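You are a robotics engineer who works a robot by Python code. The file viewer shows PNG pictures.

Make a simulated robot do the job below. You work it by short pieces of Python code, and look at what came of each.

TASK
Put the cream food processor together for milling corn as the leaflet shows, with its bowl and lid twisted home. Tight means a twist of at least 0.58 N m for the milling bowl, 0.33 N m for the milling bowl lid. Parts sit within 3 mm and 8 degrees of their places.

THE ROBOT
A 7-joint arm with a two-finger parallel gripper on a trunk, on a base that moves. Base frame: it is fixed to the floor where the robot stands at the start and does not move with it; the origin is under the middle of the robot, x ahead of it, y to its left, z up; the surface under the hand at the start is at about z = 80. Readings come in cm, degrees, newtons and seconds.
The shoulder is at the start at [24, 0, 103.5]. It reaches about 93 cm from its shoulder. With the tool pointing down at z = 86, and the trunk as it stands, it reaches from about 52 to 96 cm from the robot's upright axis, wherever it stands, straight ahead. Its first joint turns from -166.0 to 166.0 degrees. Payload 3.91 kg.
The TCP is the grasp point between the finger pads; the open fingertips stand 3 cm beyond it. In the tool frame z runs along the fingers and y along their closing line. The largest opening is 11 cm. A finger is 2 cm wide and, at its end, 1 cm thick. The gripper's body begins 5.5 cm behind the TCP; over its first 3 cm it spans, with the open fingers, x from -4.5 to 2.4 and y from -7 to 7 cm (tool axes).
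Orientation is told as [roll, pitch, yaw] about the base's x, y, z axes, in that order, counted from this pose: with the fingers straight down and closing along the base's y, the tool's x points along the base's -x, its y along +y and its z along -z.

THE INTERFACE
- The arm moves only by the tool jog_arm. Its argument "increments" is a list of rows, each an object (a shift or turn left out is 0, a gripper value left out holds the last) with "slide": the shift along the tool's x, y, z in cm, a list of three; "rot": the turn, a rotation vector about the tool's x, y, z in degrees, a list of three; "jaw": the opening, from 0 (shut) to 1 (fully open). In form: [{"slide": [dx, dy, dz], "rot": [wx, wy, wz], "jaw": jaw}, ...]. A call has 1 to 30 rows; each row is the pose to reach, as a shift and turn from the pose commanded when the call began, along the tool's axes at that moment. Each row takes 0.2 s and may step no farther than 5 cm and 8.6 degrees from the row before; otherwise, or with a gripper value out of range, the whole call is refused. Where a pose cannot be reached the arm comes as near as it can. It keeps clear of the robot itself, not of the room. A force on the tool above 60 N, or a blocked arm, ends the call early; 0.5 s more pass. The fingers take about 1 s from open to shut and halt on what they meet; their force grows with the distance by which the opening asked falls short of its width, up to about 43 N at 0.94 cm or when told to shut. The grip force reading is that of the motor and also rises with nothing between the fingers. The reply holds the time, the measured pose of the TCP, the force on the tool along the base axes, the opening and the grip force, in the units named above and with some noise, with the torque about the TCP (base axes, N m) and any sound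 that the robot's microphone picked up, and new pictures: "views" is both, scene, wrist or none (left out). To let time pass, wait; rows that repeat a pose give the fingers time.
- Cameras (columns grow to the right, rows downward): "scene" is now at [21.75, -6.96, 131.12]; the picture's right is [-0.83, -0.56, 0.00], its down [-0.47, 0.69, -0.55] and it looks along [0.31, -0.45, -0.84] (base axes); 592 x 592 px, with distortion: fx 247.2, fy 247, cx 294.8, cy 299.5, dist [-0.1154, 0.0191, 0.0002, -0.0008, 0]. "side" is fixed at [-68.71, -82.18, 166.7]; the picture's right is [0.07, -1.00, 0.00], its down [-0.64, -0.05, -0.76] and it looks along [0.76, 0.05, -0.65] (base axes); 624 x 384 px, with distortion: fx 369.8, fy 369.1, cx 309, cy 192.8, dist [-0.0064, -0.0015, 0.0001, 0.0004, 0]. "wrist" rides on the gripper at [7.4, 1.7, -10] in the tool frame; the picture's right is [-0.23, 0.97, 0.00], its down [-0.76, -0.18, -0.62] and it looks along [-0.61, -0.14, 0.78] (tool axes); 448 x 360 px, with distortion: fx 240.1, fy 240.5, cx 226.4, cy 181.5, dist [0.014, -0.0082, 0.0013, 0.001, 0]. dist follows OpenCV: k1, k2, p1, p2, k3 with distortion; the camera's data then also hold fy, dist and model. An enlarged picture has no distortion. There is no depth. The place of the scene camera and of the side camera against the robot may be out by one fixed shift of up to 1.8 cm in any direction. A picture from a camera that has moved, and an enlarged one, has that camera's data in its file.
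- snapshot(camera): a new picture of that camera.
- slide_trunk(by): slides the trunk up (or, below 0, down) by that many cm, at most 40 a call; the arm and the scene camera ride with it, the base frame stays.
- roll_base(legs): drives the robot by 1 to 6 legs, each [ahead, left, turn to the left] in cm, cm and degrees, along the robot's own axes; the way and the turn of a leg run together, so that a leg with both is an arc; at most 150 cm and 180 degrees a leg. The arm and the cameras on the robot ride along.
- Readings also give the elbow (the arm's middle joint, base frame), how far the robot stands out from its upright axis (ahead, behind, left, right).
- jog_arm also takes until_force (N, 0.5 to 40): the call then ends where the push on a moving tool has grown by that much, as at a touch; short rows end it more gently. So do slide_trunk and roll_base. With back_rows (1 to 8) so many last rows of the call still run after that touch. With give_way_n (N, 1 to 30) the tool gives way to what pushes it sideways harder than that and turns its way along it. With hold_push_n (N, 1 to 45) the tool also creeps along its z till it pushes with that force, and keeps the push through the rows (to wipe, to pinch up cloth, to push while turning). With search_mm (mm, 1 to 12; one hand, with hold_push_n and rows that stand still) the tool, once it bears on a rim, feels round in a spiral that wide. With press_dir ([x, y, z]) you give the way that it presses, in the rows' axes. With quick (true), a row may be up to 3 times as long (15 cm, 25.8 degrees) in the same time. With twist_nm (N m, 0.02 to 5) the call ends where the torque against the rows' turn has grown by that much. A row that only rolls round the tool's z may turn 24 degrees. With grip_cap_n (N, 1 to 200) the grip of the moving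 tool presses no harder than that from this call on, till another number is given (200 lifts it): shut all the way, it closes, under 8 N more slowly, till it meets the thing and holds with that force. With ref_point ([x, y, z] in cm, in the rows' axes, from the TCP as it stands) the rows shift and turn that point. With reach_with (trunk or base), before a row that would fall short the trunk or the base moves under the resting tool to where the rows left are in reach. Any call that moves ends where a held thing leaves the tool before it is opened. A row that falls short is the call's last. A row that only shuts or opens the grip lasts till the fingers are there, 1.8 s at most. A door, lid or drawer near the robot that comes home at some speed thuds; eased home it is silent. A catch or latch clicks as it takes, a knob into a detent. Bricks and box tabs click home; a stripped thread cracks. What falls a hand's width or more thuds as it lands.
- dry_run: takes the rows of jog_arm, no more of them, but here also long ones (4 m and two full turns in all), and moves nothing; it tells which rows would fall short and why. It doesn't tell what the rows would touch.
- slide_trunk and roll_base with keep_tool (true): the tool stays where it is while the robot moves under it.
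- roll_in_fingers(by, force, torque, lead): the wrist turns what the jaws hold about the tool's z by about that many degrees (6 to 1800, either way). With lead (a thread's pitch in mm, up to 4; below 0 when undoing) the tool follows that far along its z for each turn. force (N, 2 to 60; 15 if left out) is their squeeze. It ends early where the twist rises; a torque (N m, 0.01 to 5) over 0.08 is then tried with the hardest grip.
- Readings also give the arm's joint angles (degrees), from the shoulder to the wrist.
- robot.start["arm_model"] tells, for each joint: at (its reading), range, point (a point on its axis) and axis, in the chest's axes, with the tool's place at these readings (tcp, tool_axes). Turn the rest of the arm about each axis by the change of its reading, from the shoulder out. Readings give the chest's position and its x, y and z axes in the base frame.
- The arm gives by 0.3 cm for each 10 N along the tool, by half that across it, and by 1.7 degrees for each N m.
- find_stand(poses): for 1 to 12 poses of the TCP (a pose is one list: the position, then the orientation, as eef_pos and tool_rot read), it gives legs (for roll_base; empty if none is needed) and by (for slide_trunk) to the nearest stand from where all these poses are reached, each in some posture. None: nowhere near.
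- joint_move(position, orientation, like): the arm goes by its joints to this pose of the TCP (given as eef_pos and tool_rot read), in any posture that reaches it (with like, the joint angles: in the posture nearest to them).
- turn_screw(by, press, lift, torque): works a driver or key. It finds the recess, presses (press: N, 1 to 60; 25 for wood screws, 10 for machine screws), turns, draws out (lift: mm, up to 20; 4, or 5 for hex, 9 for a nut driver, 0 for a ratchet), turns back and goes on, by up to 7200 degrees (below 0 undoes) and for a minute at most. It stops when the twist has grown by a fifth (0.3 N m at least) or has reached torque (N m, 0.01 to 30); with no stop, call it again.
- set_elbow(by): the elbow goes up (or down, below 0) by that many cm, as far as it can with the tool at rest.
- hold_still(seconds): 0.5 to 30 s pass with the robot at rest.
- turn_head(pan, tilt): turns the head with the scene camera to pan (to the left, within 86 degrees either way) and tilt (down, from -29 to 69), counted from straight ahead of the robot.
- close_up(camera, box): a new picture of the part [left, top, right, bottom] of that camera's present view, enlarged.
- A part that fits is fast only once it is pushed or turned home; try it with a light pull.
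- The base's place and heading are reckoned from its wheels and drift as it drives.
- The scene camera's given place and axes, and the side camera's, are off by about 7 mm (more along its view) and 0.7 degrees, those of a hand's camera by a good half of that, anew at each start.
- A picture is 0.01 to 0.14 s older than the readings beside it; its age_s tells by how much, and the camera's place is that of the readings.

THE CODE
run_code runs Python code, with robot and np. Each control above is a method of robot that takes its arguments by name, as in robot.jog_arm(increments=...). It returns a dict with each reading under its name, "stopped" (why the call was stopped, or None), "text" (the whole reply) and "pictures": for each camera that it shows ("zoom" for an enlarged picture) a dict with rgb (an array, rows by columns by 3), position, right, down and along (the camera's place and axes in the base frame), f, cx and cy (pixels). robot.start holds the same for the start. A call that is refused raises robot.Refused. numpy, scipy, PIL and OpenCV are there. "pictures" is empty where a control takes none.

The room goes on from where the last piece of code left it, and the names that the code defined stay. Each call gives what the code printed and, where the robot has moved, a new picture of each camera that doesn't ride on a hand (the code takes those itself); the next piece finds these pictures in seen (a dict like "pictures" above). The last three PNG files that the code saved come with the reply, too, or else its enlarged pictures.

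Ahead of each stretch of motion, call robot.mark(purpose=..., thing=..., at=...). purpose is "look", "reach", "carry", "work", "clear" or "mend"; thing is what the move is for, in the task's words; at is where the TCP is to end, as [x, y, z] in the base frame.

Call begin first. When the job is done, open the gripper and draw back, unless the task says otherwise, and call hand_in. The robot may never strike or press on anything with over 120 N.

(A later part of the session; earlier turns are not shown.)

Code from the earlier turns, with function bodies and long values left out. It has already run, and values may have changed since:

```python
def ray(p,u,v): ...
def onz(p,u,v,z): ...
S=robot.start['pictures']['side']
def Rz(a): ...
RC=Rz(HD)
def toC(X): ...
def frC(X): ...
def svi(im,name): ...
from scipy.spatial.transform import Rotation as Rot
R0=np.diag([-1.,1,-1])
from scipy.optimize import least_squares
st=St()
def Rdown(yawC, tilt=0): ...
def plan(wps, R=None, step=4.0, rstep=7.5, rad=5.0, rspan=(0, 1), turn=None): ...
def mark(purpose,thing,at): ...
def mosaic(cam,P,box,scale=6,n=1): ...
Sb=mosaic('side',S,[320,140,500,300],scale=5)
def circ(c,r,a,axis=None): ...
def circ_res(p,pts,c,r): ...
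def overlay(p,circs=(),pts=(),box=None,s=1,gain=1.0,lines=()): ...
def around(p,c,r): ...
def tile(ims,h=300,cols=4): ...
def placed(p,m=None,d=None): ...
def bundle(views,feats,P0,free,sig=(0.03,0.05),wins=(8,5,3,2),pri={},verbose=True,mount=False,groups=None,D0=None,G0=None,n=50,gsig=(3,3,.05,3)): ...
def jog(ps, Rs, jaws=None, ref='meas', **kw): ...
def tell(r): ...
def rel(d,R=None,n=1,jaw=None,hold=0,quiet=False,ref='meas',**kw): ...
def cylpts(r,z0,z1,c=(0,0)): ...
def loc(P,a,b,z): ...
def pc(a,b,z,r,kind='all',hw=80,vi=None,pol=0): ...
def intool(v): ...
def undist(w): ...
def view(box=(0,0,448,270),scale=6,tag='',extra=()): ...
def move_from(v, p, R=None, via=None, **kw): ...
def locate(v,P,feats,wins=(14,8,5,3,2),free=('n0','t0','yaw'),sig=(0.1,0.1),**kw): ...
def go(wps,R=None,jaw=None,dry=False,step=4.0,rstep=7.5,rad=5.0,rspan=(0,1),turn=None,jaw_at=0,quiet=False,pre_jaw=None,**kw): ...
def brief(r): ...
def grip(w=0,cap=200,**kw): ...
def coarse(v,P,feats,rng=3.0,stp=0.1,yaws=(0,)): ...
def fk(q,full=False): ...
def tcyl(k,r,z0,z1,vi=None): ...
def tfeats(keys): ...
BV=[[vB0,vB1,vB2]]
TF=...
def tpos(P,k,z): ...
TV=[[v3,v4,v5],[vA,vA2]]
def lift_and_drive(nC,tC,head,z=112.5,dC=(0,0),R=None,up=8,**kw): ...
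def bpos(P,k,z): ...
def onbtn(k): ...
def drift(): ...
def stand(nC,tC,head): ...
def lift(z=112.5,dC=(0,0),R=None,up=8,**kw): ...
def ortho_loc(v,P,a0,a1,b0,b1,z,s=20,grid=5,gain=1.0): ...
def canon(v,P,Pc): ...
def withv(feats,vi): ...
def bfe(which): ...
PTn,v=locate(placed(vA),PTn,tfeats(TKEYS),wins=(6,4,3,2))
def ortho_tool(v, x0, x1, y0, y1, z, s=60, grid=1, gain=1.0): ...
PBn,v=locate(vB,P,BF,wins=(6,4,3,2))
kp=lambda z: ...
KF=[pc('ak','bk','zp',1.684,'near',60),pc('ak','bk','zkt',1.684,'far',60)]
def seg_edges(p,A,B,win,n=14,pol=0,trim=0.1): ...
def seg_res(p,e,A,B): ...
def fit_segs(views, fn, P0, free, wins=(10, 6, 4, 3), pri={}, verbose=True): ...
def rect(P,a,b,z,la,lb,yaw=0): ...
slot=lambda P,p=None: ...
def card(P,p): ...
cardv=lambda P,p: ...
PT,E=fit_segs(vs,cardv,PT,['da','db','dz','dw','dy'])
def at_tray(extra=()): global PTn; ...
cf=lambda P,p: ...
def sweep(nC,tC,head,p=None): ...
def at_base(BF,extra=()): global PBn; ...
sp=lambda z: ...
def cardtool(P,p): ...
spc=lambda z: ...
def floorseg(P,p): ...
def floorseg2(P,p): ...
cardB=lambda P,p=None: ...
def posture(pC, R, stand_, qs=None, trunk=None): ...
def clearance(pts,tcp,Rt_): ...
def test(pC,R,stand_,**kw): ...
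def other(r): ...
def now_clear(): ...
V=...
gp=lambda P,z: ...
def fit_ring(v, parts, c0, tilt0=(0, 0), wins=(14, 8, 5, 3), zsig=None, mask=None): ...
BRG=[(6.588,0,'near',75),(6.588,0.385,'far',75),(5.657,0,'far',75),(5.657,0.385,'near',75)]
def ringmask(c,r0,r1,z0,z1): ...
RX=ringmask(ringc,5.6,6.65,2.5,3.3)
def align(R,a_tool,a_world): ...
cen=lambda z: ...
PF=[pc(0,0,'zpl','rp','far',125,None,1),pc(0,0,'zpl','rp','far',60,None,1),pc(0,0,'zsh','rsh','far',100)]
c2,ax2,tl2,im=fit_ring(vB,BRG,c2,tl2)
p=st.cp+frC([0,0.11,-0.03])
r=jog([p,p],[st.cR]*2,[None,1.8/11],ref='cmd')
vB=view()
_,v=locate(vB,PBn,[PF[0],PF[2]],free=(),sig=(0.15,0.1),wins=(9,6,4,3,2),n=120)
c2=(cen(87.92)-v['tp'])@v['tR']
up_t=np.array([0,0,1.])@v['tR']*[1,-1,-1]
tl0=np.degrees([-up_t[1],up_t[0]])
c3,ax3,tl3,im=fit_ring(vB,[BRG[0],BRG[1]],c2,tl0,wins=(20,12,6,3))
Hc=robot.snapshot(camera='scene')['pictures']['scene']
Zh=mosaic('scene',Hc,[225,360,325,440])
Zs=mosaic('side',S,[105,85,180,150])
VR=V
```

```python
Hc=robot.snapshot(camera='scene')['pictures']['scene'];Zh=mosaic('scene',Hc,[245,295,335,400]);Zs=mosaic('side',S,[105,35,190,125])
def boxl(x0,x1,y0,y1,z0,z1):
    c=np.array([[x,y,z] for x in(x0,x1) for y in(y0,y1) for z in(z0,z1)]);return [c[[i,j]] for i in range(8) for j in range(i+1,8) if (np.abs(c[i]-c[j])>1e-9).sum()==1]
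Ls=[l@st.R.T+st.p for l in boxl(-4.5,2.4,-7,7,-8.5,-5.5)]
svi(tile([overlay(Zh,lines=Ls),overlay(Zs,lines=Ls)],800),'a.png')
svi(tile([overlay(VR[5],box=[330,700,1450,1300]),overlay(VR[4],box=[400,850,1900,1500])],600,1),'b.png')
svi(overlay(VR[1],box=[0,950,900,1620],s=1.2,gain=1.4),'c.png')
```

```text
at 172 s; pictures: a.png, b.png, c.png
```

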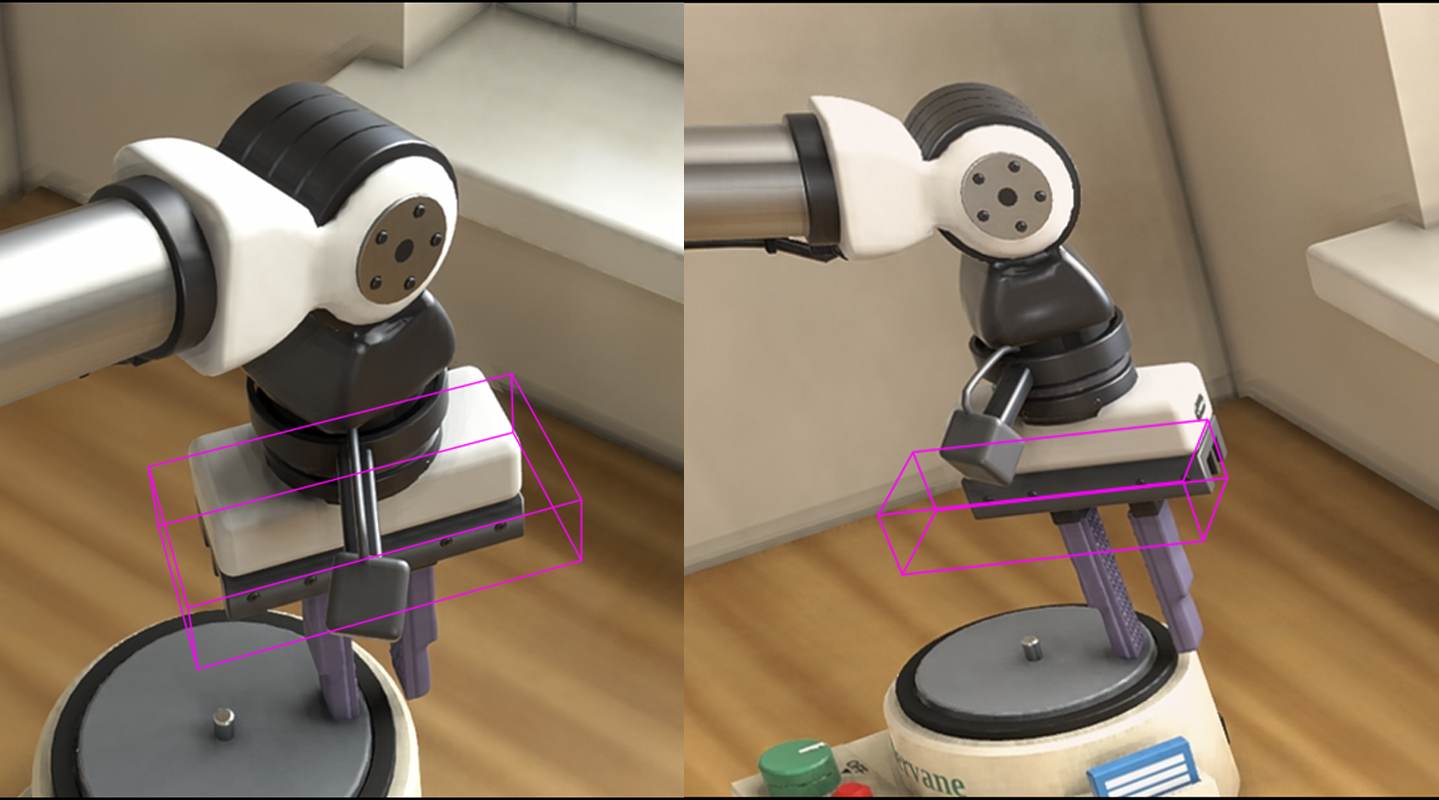

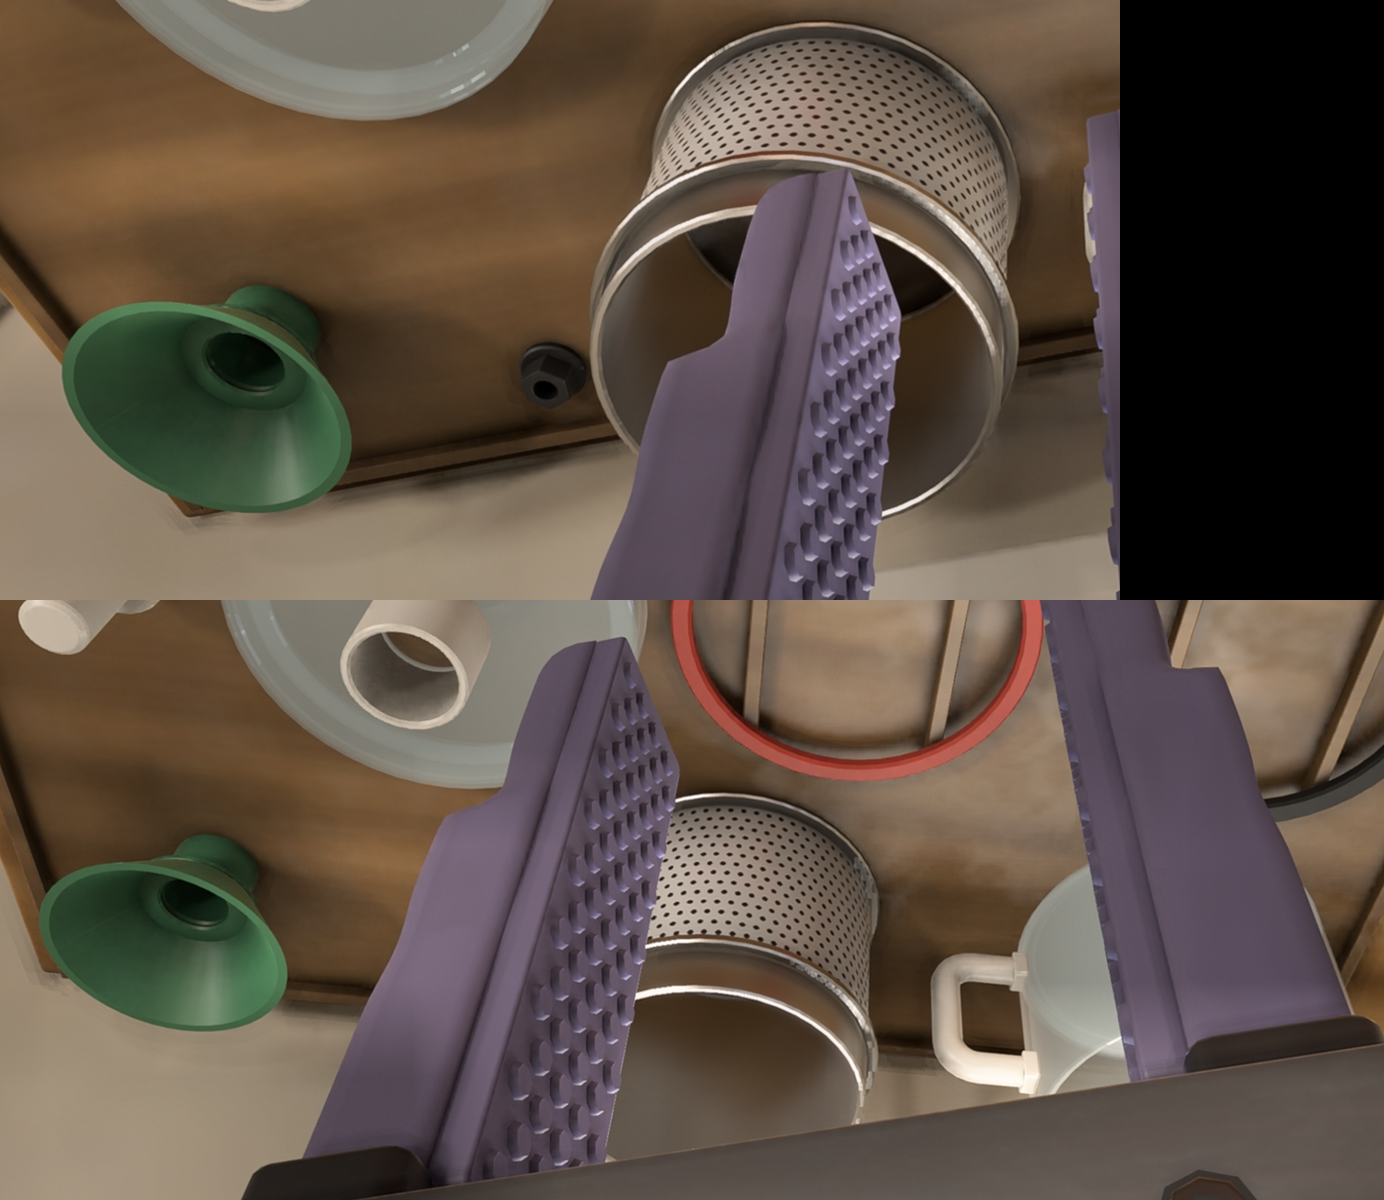

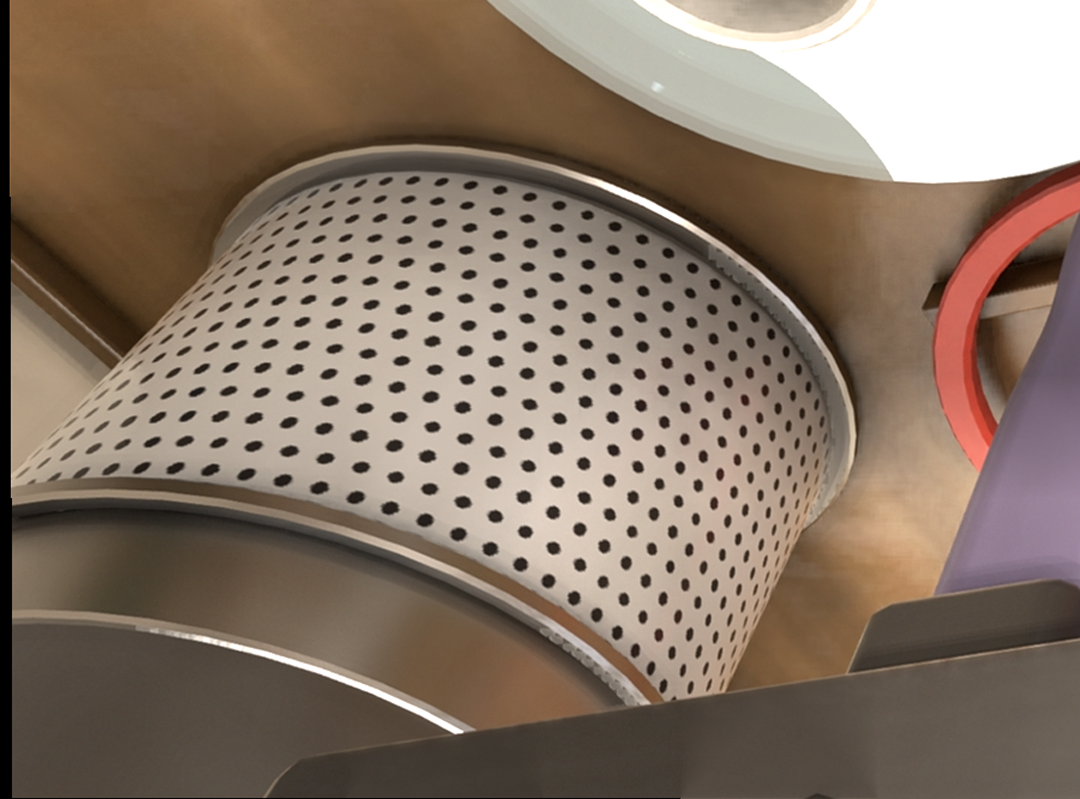

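```python
q=intool(vB);Fm=np.array([1,-1,-1.])
for uv in ((2334,1272),(245,1585)):
    o,d=ray(q,*uv);print('bar corner',(o+d*(5.5-o[2])/d[2])*Fm)
def tl_(X): return (toC(X)-[55,-72,0]).round(2)
def circ3(vs,pts,z0):
    # circle through hand-picked points of several views
    f=lambda x:np.concatenate([circ_res(p,np.array(e,float),np.r_[frC([55+x[0],-72+x[1],0])[:2],x[2]],x[3]) for p,e in zip(vs,pts)])
    o=np.mean([tl_(onz(vs[0],*uv,z0)) for uv in pts[0]],0);s=least_squares(f,[o[0],o[1],z0,3]);print(s.x.round(2),np.abs(s.fun).max().round(3));return s.x
A5=lambda P:[(x+330,y+700) for x,y in P]
A4=lambda P:[(x/0.923+400,(y-600)/0.923+850) for x,y in P]
print('funnel rim');fu=circ3([VR[5],VR[4]],[A5([(63,375),(150,302),(300,350),(351,440),(262,512),(130,465)]),A4([(40,920),(130,860),(250,900),(287,975),(215,1030),(100,1000)])],87)
print('funnel foot');circ3([VR[5],VR[4]],[A5([(228,297),(260,285),(300,298),(320,330)]),A4([(180,848),(210,835),(245,848),(258,875)])],81)
print('sieve top');sv_=circ3([VR[5],VR[4]],[A5([(597,345),(650,250),(740,209),(900,237),(990,330),(1000,395),(940,487),(620,430)]),A4([(650,995),(710,985),(800,1012),(850,1060),(866,1100)])],92)
print('sieve band');circ3([VR[5],VR[4]],[A5([(590,310),(640,205),(780,153),(930,195),(1005,280),(1018,350)]),A4([(660,938),(760,947),(850,1000),(878,1060)])],90)
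print('sieve foot');circ3([VR[5],VR[4]],[A5([(660,120),(720,50),(820,21),(930,55),(1005,145),(1020,210)]),A4([(690,797),(730,793),(810,815),(865,865),(879,905)])],81)
```

```text
bar corner [ 2.361  5.405 -5.5  ]
bar corner [ 2.321 -5.283 -5.5  ]
funnel rim
[ 24.58 -20.34  85.79   4.5 ] 0.225
funnel foot
[ 24.42 -20.22  80.97   1.58] 0.047
sieve top
[23.31  0.94 91.07  5.56] 0.151
sieve band
[23.5   0.81 89.08  6.16] 0.13
sieve foot
[23.39  0.83 81.05  6.08] 0.117
at 172 s; pictures: none, as the robot has not moved
```

```python
def surf_box(x0,x1,y0,y1,z0,z1,d=0.7):
    g=lambda a,b:np.linspace(a,b,max(2,int((b-a)/d)+1));X=np.array(np.meshgrid(g(x0,x1),g(y0,y1),g(z0,z1))).reshape(3,-1).T
    return X[(np.abs(X-[x0,y0,z0])<1e-6).any(1)|(np.abs(X-[x1,y1,z1])<1e-6).any(1)]
def surf_cyl(r,z0,z1): return np.vstack([circ([0,0,z],r,np.arange(0,360,15)) for z in np.arange(z0,z1,1.0)])
def hand_pts(op):
    hl=max(5.9,op/2+1.5)
    body=np.vstack([surf_box(-4.5,2.4,-hl,hl,-11,-5.5),surf_cyl(4.5,-17,-11),surf_cyl(6.3,-25,-16),surf_box(6,10,0,4,-13,-8.5)])
    fing=np.vstack([surf_box(-1,1,*sorted((s*op/2,s*(op/2+t_))),z0,z1,0.5) for s in(1,-1) for t_,z0,z1 in((1,1.1,3.1),(1.5,-5.5,1.1))])
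    return body,fing
def d_cyl(X,c,r,z0,z1):
    dr=np.hypot(X[:,0]-c[0],X[:,1]-c[1])-r;dz=np.maximum(X[:,2]-z1,z0-X[:,2])
    return np.where((dr>0)&(dz>0),np.hypot(dr,dz),np.maximum(dr,dz)).min()
def d_box(X,lo,hi):
    d=np.maximum(np.array(lo)-X,X-np.array(hi));return np.where((d>0).any(1),np.linalg.norm(np.maximum(d,0),axis=1),d.max(1)).min()
OBS=dict(wall=lambda X:(31.9-0.029*X[:,1]-X[:,0]).min(),sill=lambda X:d_box(X,[27.3,-4,95.2],[40,150,98.2]),
 sieve=lambda X:min(d_cyl(X,(23.4,.85),6.2,80,89.4),d_cyl(X,(23.4,.85),5.7,80,91.3)),funnel=lambda X:min(d_cyl(X,(24.5,-20.3),4.5,85,86.3),d_cyl(X,(24.5,-20.3),3.4,83.5,86.3),d_cyl(X,(24.5,-20.3),2.2,80,86)),
 lid=lambda X:min(d_cyl(X,(9.5,-9.8),6.8,80,84),d_cyl(X,(9.5,-9.8),2,80,87.3)),pusher=lambda X:d_cyl(X,(8.7,-20),1.7,80,89),spindle=lambda X:d_cyl(X,(-1,-23.6),1.9,80,89.6),
 bowl=lambda X:min(d_cyl(X,(23.2,19.5),6.6,80,90.3),d_box(X,[22.3,9.5,82],[24.3,13.5,89])))
def hand_clear(tcp_l,Rl,op,keys=None):
    b,f_=hand_pts(op);X=np.vstack([b,f_])@Rl.T+tcp_l
    return {k:round(float(fn(X)),2) for k,fn in OBS.items() if keys is None or k in keys}
def Rloc(yaw,pitch=0,roll=0): return Rz(yaw)@R0@Rot.from_euler('y',-pitch,degrees=True).as_matrix()@Rot.from_euler('x',roll,degrees=True).as_matrix()
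print(Rloc(0,20)[:,2])
for yaw in (-8,0,8,15,22):
    for pitch in (15,20,25,30):
        Rl=Rloc(yaw,pitch);tip=np.array([28.4,-11.3,81.15+np.sin(np.radians(pitch))*1.0]);tcp=tip-Rl[:,2]*3
        print(yaw,pitch,hand_clear(tcp,Rl,3.0,['wall','sill','sieve','funnel']))
for roll in (8,-8):
    Rl=Rloc(-8,20,roll);tcp=np.array([28.4,-11.3,81.6])-Rl[:,2]*3;print('roll',roll,hand_clear(tcp,Rl,3.0,['wall','sill','sieve','funnel']))
```

```text
[ 0.342  0.    -0.94 ]
-8 15 {'wall': 0.72, 'sill': 1.18, 'sieve': -0.36, 'funnel': 1.96}
-8 20 {'wall': 1.53, 'sill': 1.18, 'sieve': -0.57, 'funnel': 1.96}
-8 25 {'wall': 2.36, 'sill': 1.18, 'sieve': -0.69, 'funnel': 1.96}
-8 30 {'wall': 2.5, 'sill': 1.31, 'sieve': -0.76, 'funnel': 1.64}
0 15 {'wall': 1.51, 'sill': 1.4, 'sieve': 0.07, 'funnel': 1.69}
0 20 {'wall': 2.34, 'sill': 1.4, 'sieve': 0.05, 'funnel': 1.6}
0 25 {'wall': 2.81, 'sill': 1.46, 'sieve': 0.05, 'funnel': 1.54}
0 30 {'wall': 2.84, 'sill': 1.93, 'sieve': 0.05, 'funnel': 1.5}
8 15 {'wall': 1.04, 'sill': 1.33, 'sieve': 0.63, 'funnel': 1.53}
8 20 {'wall': 1.86, 'sill': 1.5, 'sieve': 0.63, 'funnel': 1.35}
8 25 {'wall': 2.61, 'sill': 1.9, 'sieve': 0.64, 'funnel': 1.16}
8 30 {'wall': 2.64, 'sill': 2.67, 'sieve': 0.64, 'funnel': 1.02}
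15 15 {'wall': 0.38, 'sill': 1.36, 'sieve': 0.98, 'funnel': 1.49}
15 20 {'wall': 1.18, 'sill': 1.74, 'sieve': 1.0, 'funnel': 1.21}
15 25 {'wall': 1.99, 'sill': 2.49, 'sieve': 1.06, 'funnel': 0.93}
15 30 {'wall': 2.36, 'sill': 3.33, 'sieve': 1.1, 'funnel': 0.7}
22 15 {'wall': -0.24, 'sill': 1.5, 'sieve': 1.23, 'funnel': 1.53}
22 20 {'wall': 0.54, 'sill': 2.21, 'sieve': 1.32, 'funnel': 1.17}
22 25 {'wall': 1.32, 'sill': 3.09, 'sieve': 1.44, 'funnel': 0.81}
22 30 {'wall': 2.1, 'sill': 3.97, 'sieve': 1.54, 'funnel': 0.49}
roll 8 {'wall': 1.04, 'sill': -0.2, 'sieve': -1.48, 'funnel': 2.48}
roll -8 {'wall': 1.99, 'sill': 3.0, 'sieve': 0.59, 'funnel': 1.16}
at 172 s; pictures: none, as the robot has not moved
```

```python
mark('clear','black ring',frC([53,43,111]))
p=st.cp.copy()
r=go([p+[0,0,6],frC([53,43,111])],Rdown(70),jaw=3.0,jaw_at=0.4,rspan=(0.2,1))
PBn.update(zr0=87.92,zr1=88.31,Rr=6.588)
RF=[pc(0,0,'zr0','Rr','near',75,None,1),pc(0,0,'zr1','Rr','far',75,None,1)]
vB=view();BV[-1].append(vB)
P,v=locate(vB,PBn,bfe('s')+KF+RF,free=('zr0','zr1'),sig=(0.15,0.1),wins=(10,6,4,3,2));PBn.update(zr0=P['zr0'],zr1=P['zr1'])
svi(overlay(v,[f[0](PBn) for f in bfe('s')+KF+RF],v['E'],s=0.5),'a.png')
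test([82.4,-83.6,84.3],RC@Rloc(15,20),(-2,-55,-63))
mark('reach','drive coupling',loc(PTn,27.4,-11.6,84.3))
sweep(-2,-55,-63)
```

```text
t=174.2 posC [ 52.66  43.07 110.87] elb [ 17.  47. 128.] F_C [-0.3  0.   0.3] M_C [0.02 0.01 0.01] open 3.01 grip 0.0 q [-55, 112, 82, 102, 67, 92, 98] trunk 2.1
    cam-pose [ 52.735  43.207 110.899] [-0.244 -0.091 69.806] err [-0.265  0.207 -0.101] [-0.17 -0.2  -0.19]
{'zr0': 88.053, 'zr1': 88.271} 
D [[0.14, -0.19, -0.06, -0.19, 0.13, -0.1]] G [] mount  med 0.0123 362
(-2, -55, -63) q [-38, 87, 103, 78, 111, 73, 98] err 0.00 elbow [ 56. -56. 112.] {'upper': 12.1, 'fore': 13.1, 'hand': 42.1, 'cam': 45.4}
swing: max n 76.7, nearest to leaflet top 12.4, end [ 65.6 -81.3]
at 174 s; pictures: scene, side, a.png
```

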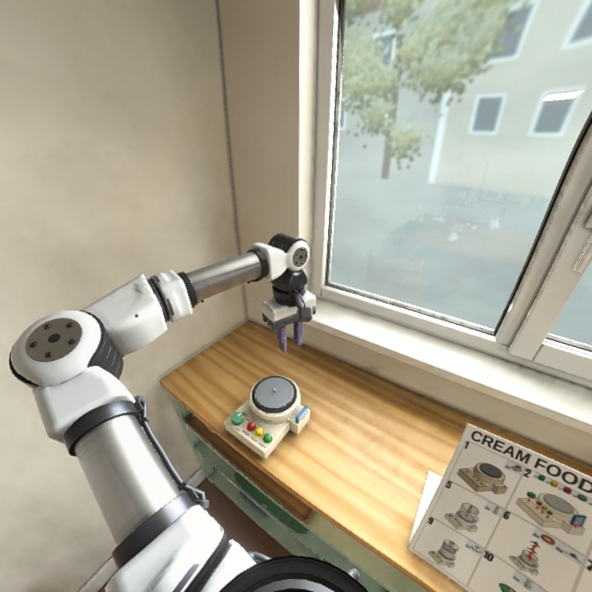

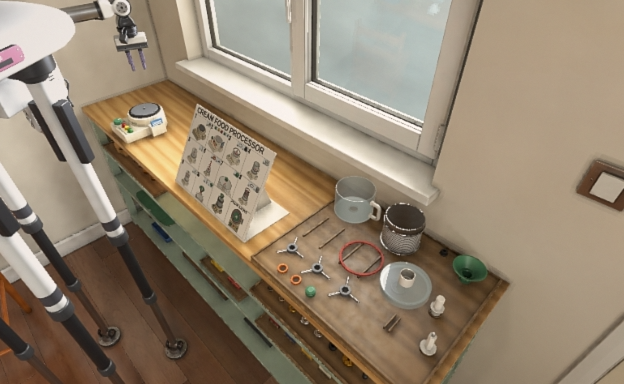

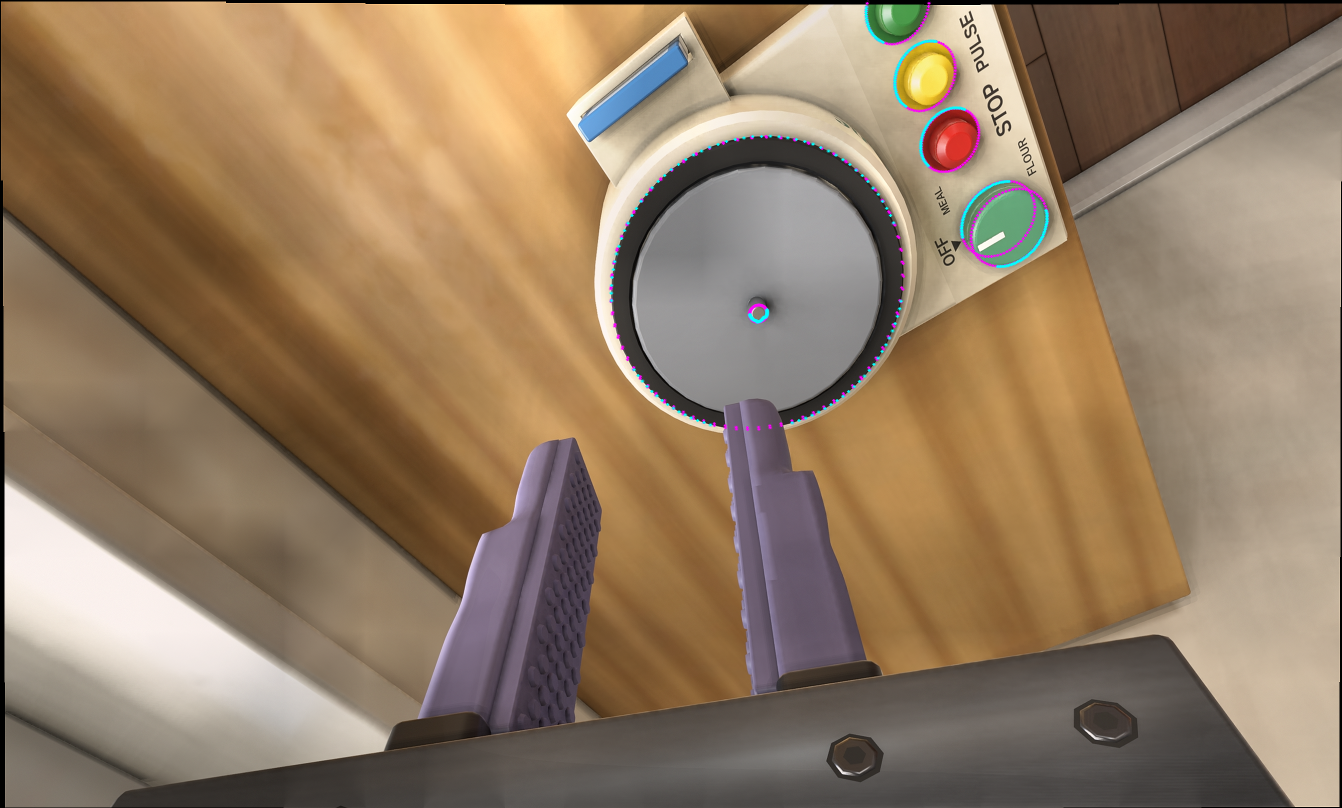

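```python
PBn.update(zr0=87.95,zr1=88.33)
r=stand(-2,-55,-63)
TKEYS=['c','s1','s2','h1','h2','h3','rr','rri']
v=at_tray()
NEW=dict(va=23.4,vb=.85,Rv0=6.08,zv0=81.0,Rv1=5.62,zv1=91.07,Rv2=6.16,zv2=89.1,fa=24.5,fb=-20.3,Rf=4.45,zf1=85.9,ua=28.4,ub=-11.3,Ru=1.17,zu=82.25,Rui=0.42,la=9.3,lb=-9.7,Rl=1.9,zl=87.0,Rli=1.65)
PT.update(NEW);PTn.update(NEW)
TF.update(v=[pc('va','vb','zv0','Rv0','near',70),pc('va','vb','zv1','Rv1','far',80),pc('va','vb','zv2','Rv2','near',70)],f=[pc('fa','fb','zf1','Rf','far',110)],u=[pc('ua','ub','zf','Ru','near',75,None,1),pc('ua','ub','zu','Rui','all',0,None,1)],l=[pc('la','lb','zl','Rl','far',90),pc('la','lb','zl','Rli','all')])
svi(overlay(v,[f[0](PTn) for f in tfeats(TKEYS+['v','f','u','l'])],s=0.6),'a.png')
```

```text
peak n 4.3
t=179.2 posC [ 65.03 -77.93 110.77] elb [ 49. -46. 128.] F_C [-0.4  0.2  0.2] M_C [-0.03 -0.03 -0.03] open 3.01 grip 0.0 q [-55, 112, 82, 102, 67, 92, 98] trunk 2.1
     {'cut short': 'leg 1'}
    cam-pose [ 65.112 -77.823 110.938] [-0.192 -0.017 14.11 ] err [ 0.021  0.336 -0.101] [-0.26  0.03 -0.19]
baseC [ -3.257 -53.989] -61.2
coarse [ 1.64 -0.5   0.3   0.  ]
{'n0': 52.673, 't0': -71.306, 'yaw': 0.161} 
D [[-0.0, -0.0, 0.05, 0.01, -0.02, 0.0]] G [] mount  med 0.0048 147
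at 179 s; pictures: scene, side, a.png
```

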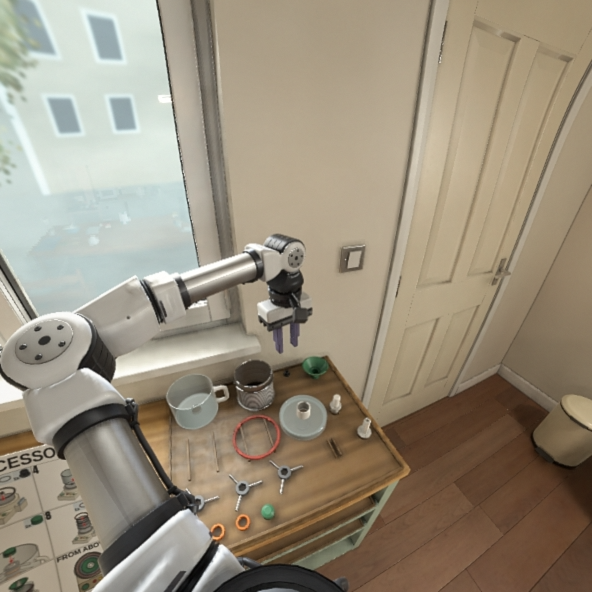

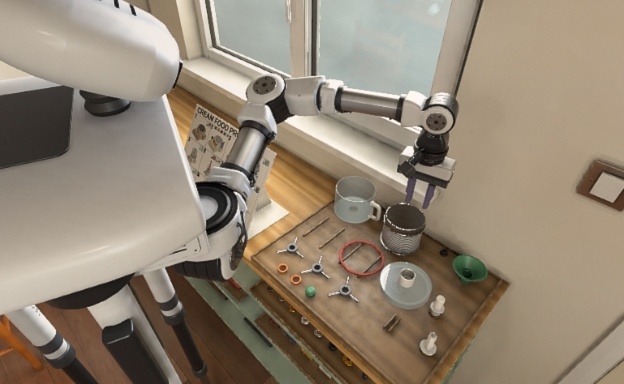

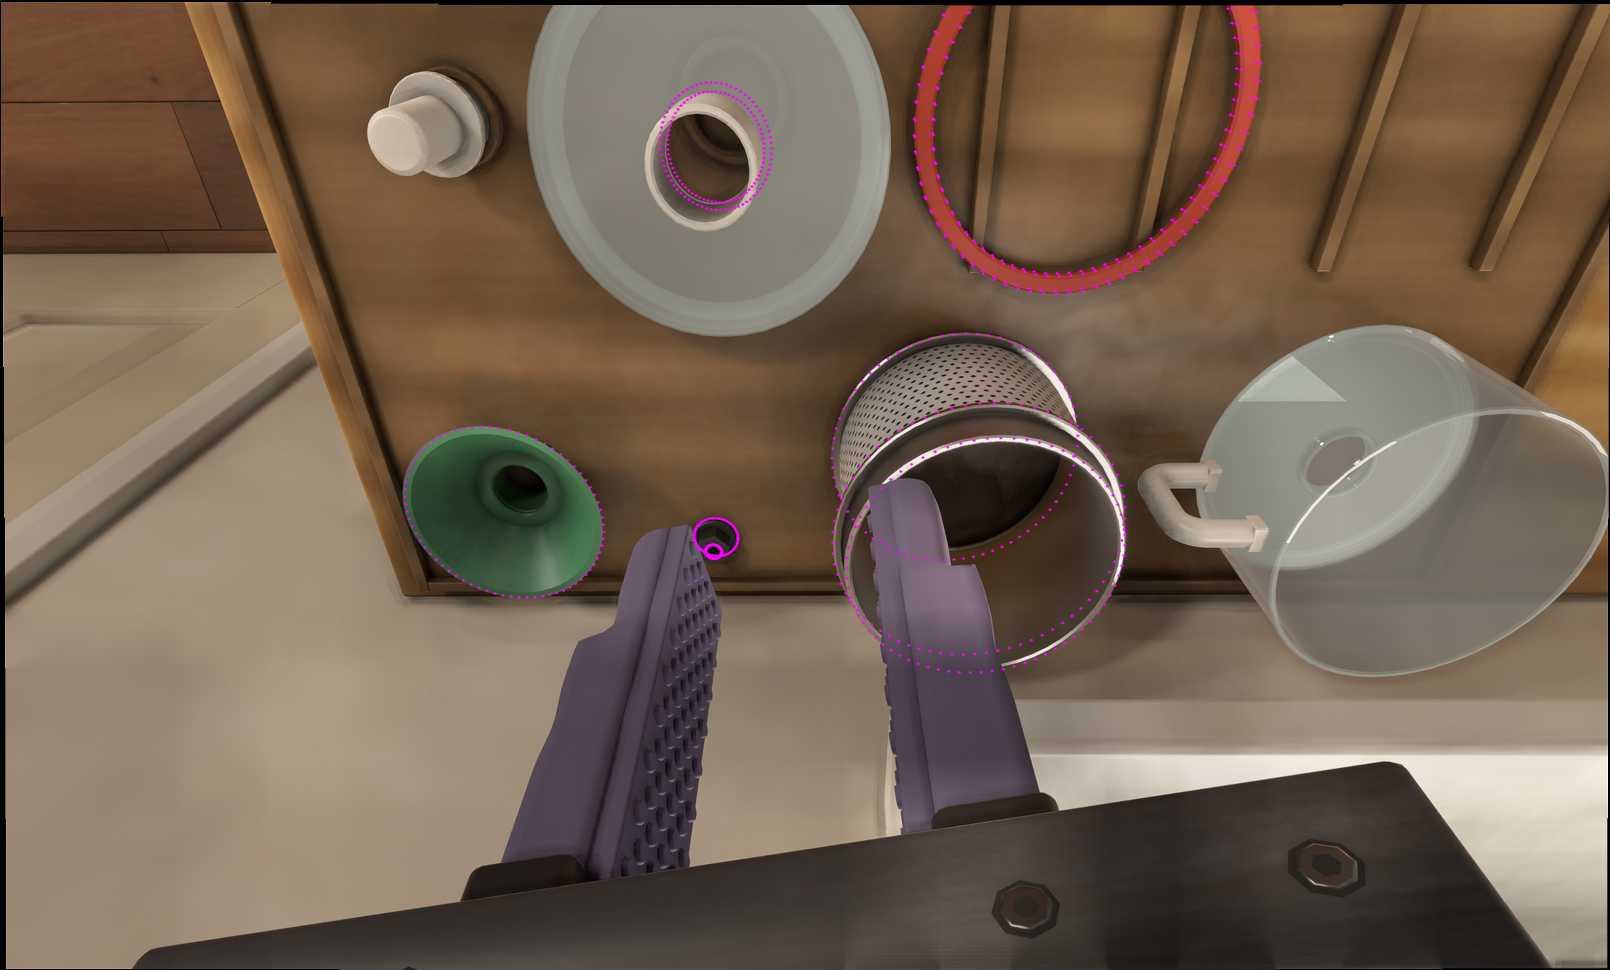

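```python
def RT(Rl,P=None): return RC@Rz((PTn if P is None else P)['yaw'])@Rl
def tloc(X,P=None):
    P=PTn if P is None else P;return (toC(X)-[P['n0'],P['t0'],0])@Rz(P['yaw'])
def path_clear(wps,R,op,keys=None,**kw):
    p_,R_=st.p,st.R;st.p,st.R=st.cp.copy(),st.cR.copy();ps,Rs=plan(wps,R,step=1.0,rstep=3,**kw);st.p,st.R=p_,R_
    cs=[hand_clear(tloc(p),Rz(-PTn['yaw'])@RC.T@R_i,op,keys) for p,R_i in zip(ps,Rs)]
    print('path clear',{k:min(c[k] for c in cs) for k in cs[0]})
Rl=Rloc(15,21);R=RT(Rl)
cp_=lambda P:loc(P,P['ua'],P['ub'],81.55)   # point of the coupling's axis that the finger ends are to reach
tipT=np.array([0.2,0,3.0])
G=cp_(PTn)-R@tipT;print(hand_clear(tloc(G),Rl,3.0))
wps=[G-R[:,2]*15,G-R[:,2]*7]
path_clear(wps+[G],R,3.0,rspan=(0,0.45))
go(wps,R,dry=True,rspan=(0,0.6))
```

```text
{'wall': 1.16, 'sill': 1.73, 'sieve': 1.03, 'funnel': 1.29, 'lid': 3.49, 'pusher': 6.5, 'spindle': 15.7, 'bowl': 15.39}
path clear {'wall': 1.16, 'sill': 1.73, 'sieve': 1.03, 'funnel': 1.28, 'lid': 3.49, 'pusher': 6.5, 'spindle': 15.55, 'bowl': 15.39}
8 rows: every row is in reach
at 179 s; pictures: scene, side
```

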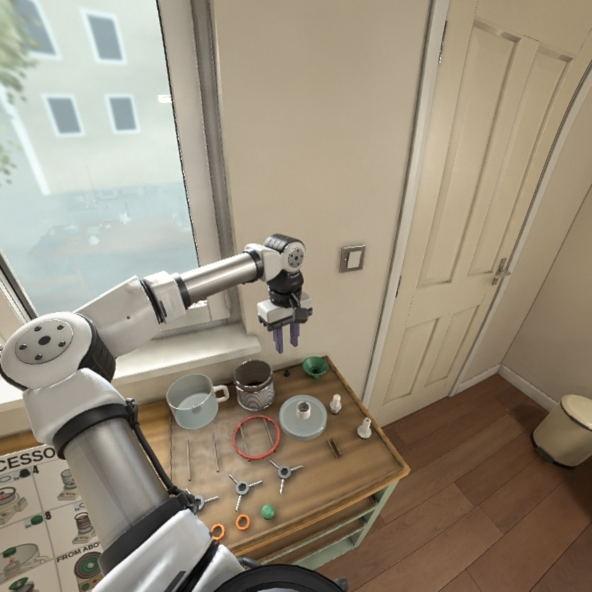

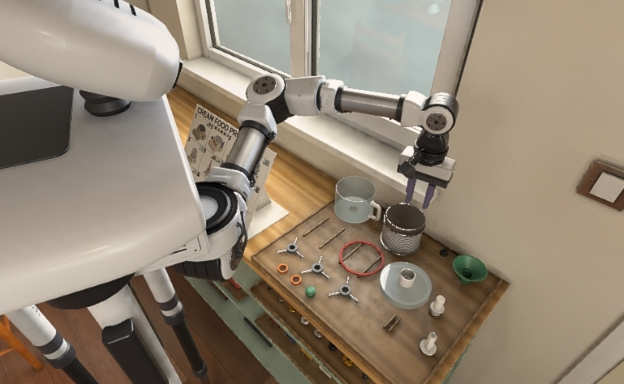

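```python
r=move_from(v,G-R[:,2]*6,R,via=[G-R[:,2]*15],rspan=(0,0.55),step=3.2)
vA2=view();TV[-1].append(vA2);K2=['v','f','u']
vs=[canon(placed(TV[-1][0]),PTn,PT),canon(vA2,PTn,PT)]
_,v=locate(vA2,PTn,tfeats(K2),free=(),sig=(0.25,0.1),wins=(14,10,6,4));vs[1]=canon(v,PTn,PT)
svi(overlay(v,[f[0](PTn) for f in tfeats(K2)],v['E'],s=0.55,gain=1.2),'a.png')
print(toC(v['tp']),toC(G-R[:,2]*6))
```

```text
t=182.1 posC [ 78.19 -83.58  90.08] elb [ 55. -55. 118.] F_C [-0.3  0.   0.3] M_C [ 0.02 -0.02  0.01] open 3.01 grip 0.0 q [-37, 97, 105, 88, 104, 73, 91] trunk 2.1
    cam-pose [ 78.227 -83.539  90.041] [ -0.203 -20.942  15.161] err [ 0.044  0.073 -0.104] [-0.31  0.11 -0.33]
{} 
D [[0.01, 0.03, 0.05, 0.06, -0.19, -0.05]] G [] mount  med 0.0181 168
[ 78.199 -83.521  90.106] [ 78.172 -83.321  90.024]
at 182 s; pictures: scene, side, a.png
```

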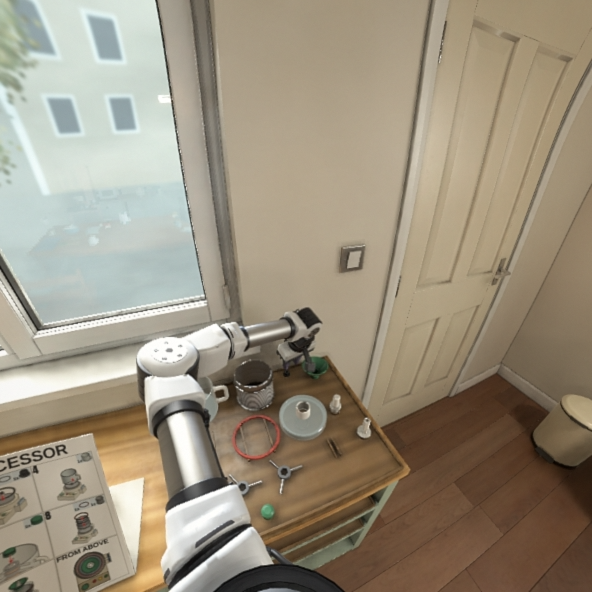

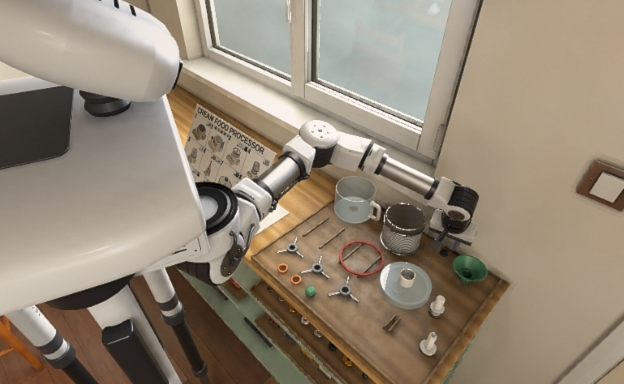

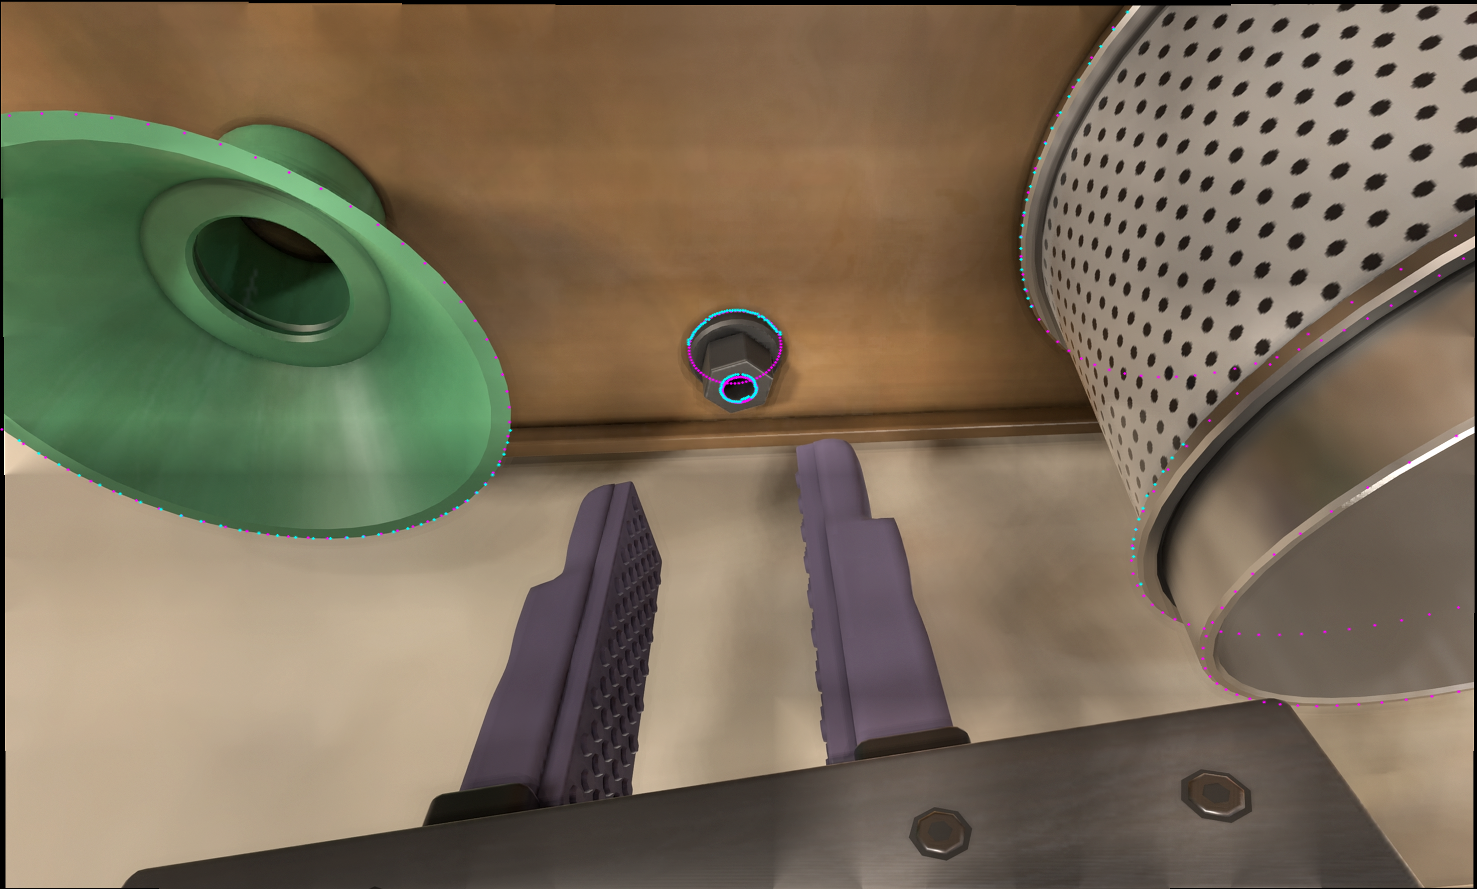

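```python
allv=[VR[0],VR[2],VR[4],VR[5]]+vs
fe=tfeats(['v','f','u'])+withv(tfeats(['rr','rri']),[0,1,2,3,4])+withv(tfeats(['h2','h3','c']),[0,1,2])
fr=['va','vb','Rv0','zv0','Rv1','zv1','Rv2','zv2','fa','fb','Rf','zf1','ua','ub','Ru','zu','Rui']
P,V,E=bundle(allv,fe,PT,fr,sig=(0.06,0.07),wins=(5,3,2),n=36)
for k in fr: PT[k]=P[k];PTn[k]=P[k]
VU=V
def hexa(P,a,b,z,af,ang):
    X=[loc(P,a+af/np.sqrt(3)*np.cos(np.radians(ang+60*i)),b+af/np.sqrt(3)*np.sin(np.radians(ang+60*i)),z) for i in range(6)];return [(X[i],X[(i+1)%6]) for i in range(6)]
PT.update(uaf=1.6,uang=-8)
Ph,E2=fit_segs([V[5]],lambda P,p:[hexa(P,P['ua'],P['ub'],P['zu'],P['uaf'],P['uang'])[i] for i in (4,5,0,1)],PT,['uaf','uang'],wins=(5,3))
svi(overlay(V[5],[f[0](PT) for f in tfeats(['u'])]+[(loc(PT,PT['ua'],PT['ub'],81.1),PT['Ru'])],[e for e in E2[0] if len(e)],lines=[np.array(s) for s in hexa(PT,PT['ua'],PT['ub'],PT['zu'],Ph['uaf'],Ph['uang'])],box=[1220,540,1460,780],s=4,gain=2),'a.png')
```

```text
{'va': 23.385, 'vb': 0.853, 'Rv0': 6.104, 'zv0': 81.003, 'Rv1': 5.765, 'zv1': 90.732, 'Rv2': 6.12, 'zv2': 89.209, 'fa': 24.557, 'fb': -20.353, 'Rf': 4.483, 'zf1': 85.9, 'ua': 28.474, 'ub': -11.335, 'Ru': 1.199, 'zu': 82.11, 'Rui': 0.426} 
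D [[0.0, 0.01, 0.01, -0.01, 0.0, 0.0], [-0.0, -0.0, 0.01, 0.01, 0.0, -0.02], [-0.01, -0.0, 0.0, 0.01, -0.02, -0.01], [0.0, -0.06, 0.01, 0.11, 0.01, 0.02], [0.02, 0.01, 0.05, -0.02, -0.01, 0.07], [-0.01, -0.02, 0.03, -0.06, 0.08, 0.09]] G [] mount  med 0.0065 1713
{'uaf': 1.576, 'uang': -10.446} med px 0.36 58
at 182 s; pictures: a.png
```

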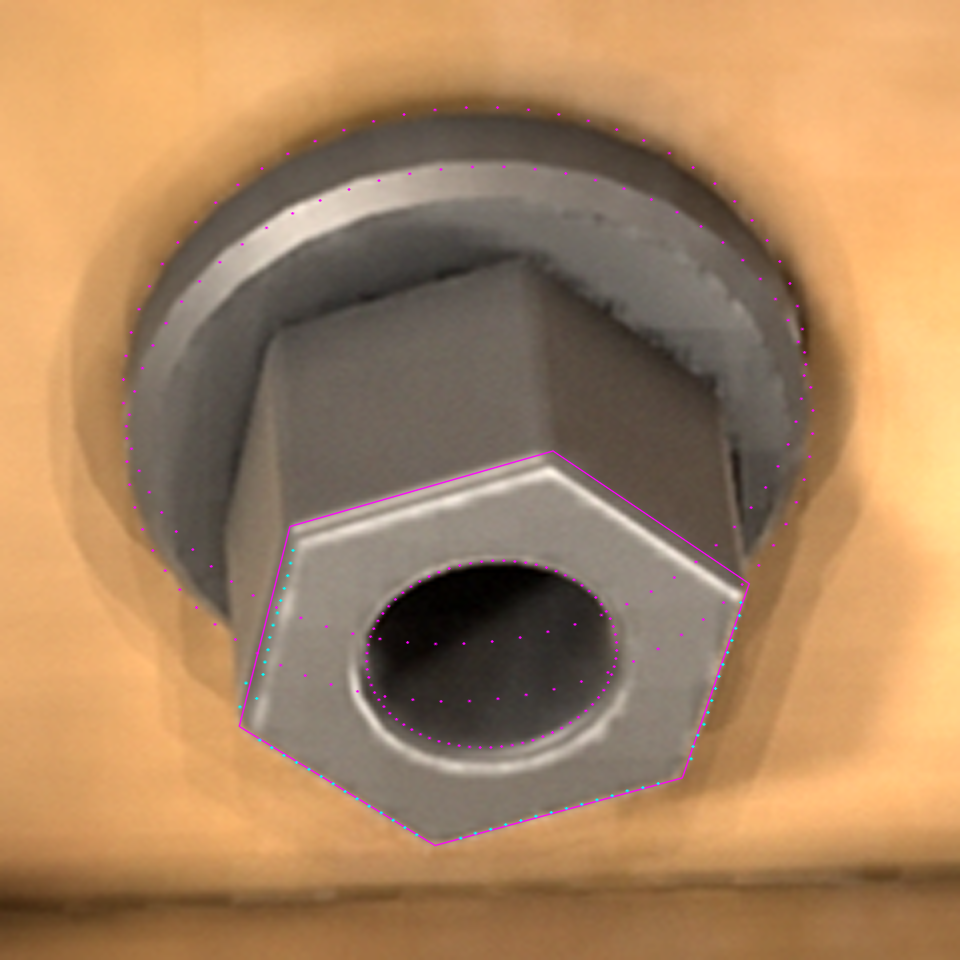

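```python
PT['uaf']=PTn['uaf']=1.59;PT['uang']=PTn['uang']=-10.4
v=canon(V[5],PT,PTn);tipT=np.array([0.45,0,3.0]);G=loc(PTn,PTn['ua'],PTn['ub'],81.52)-R@tipT;print(hand_clear(tloc(G),Rl,2.8))
r=move_from(v,G-R[:,2]*1.2,R,step=1.6,jaw=2.8,until_force=4)
vA2=view();_,v=locate(vA2,PTn,tfeats(K2),free=(),sig=(0.2,0.1),wins=(10,6,4,3));e=G-v['tp'];print('to go',toC(e),e@R)
svi(overlay(v,[f[0](PTn) for f in tfeats(K2)],v['E'],s=0.55,gain=1.2),'a.png')
```

```text
{'wall': 0.86, 'sill': 1.63, 'sieve': 1.06, 'funnel': 1.5, 'lid': 3.77, 'pusher': 6.76, 'spindle': 15.98, 'bowl': 15.44}
t=184.6 posC [ 80.06 -82.77  85.49] elb [ 55. -55. 115.] F_C [-0.4  0.3 -0.7] M_C [-0.02 -0.03  0.01] open 2.78 grip 0.0 q [-36, 93, 108, 82, 106, 70, 94] trunk 2.1
    cam-pose [ 80.049 -82.717  85.462] [ -0.117 -20.906  15.165] err [-0.063  0.194 -0.15 ] [-0.36  0.13 -0.33]
{} 
D [[0.05, -0.01, 0.07, 0.01, -0.05, -0.02]] G [] mount  med 0.0159 136
to go [ 0.453 -0.019 -1.065] [-0.022 -0.137  1.149]
at 185 s; pictures: scene, side, a.png
```

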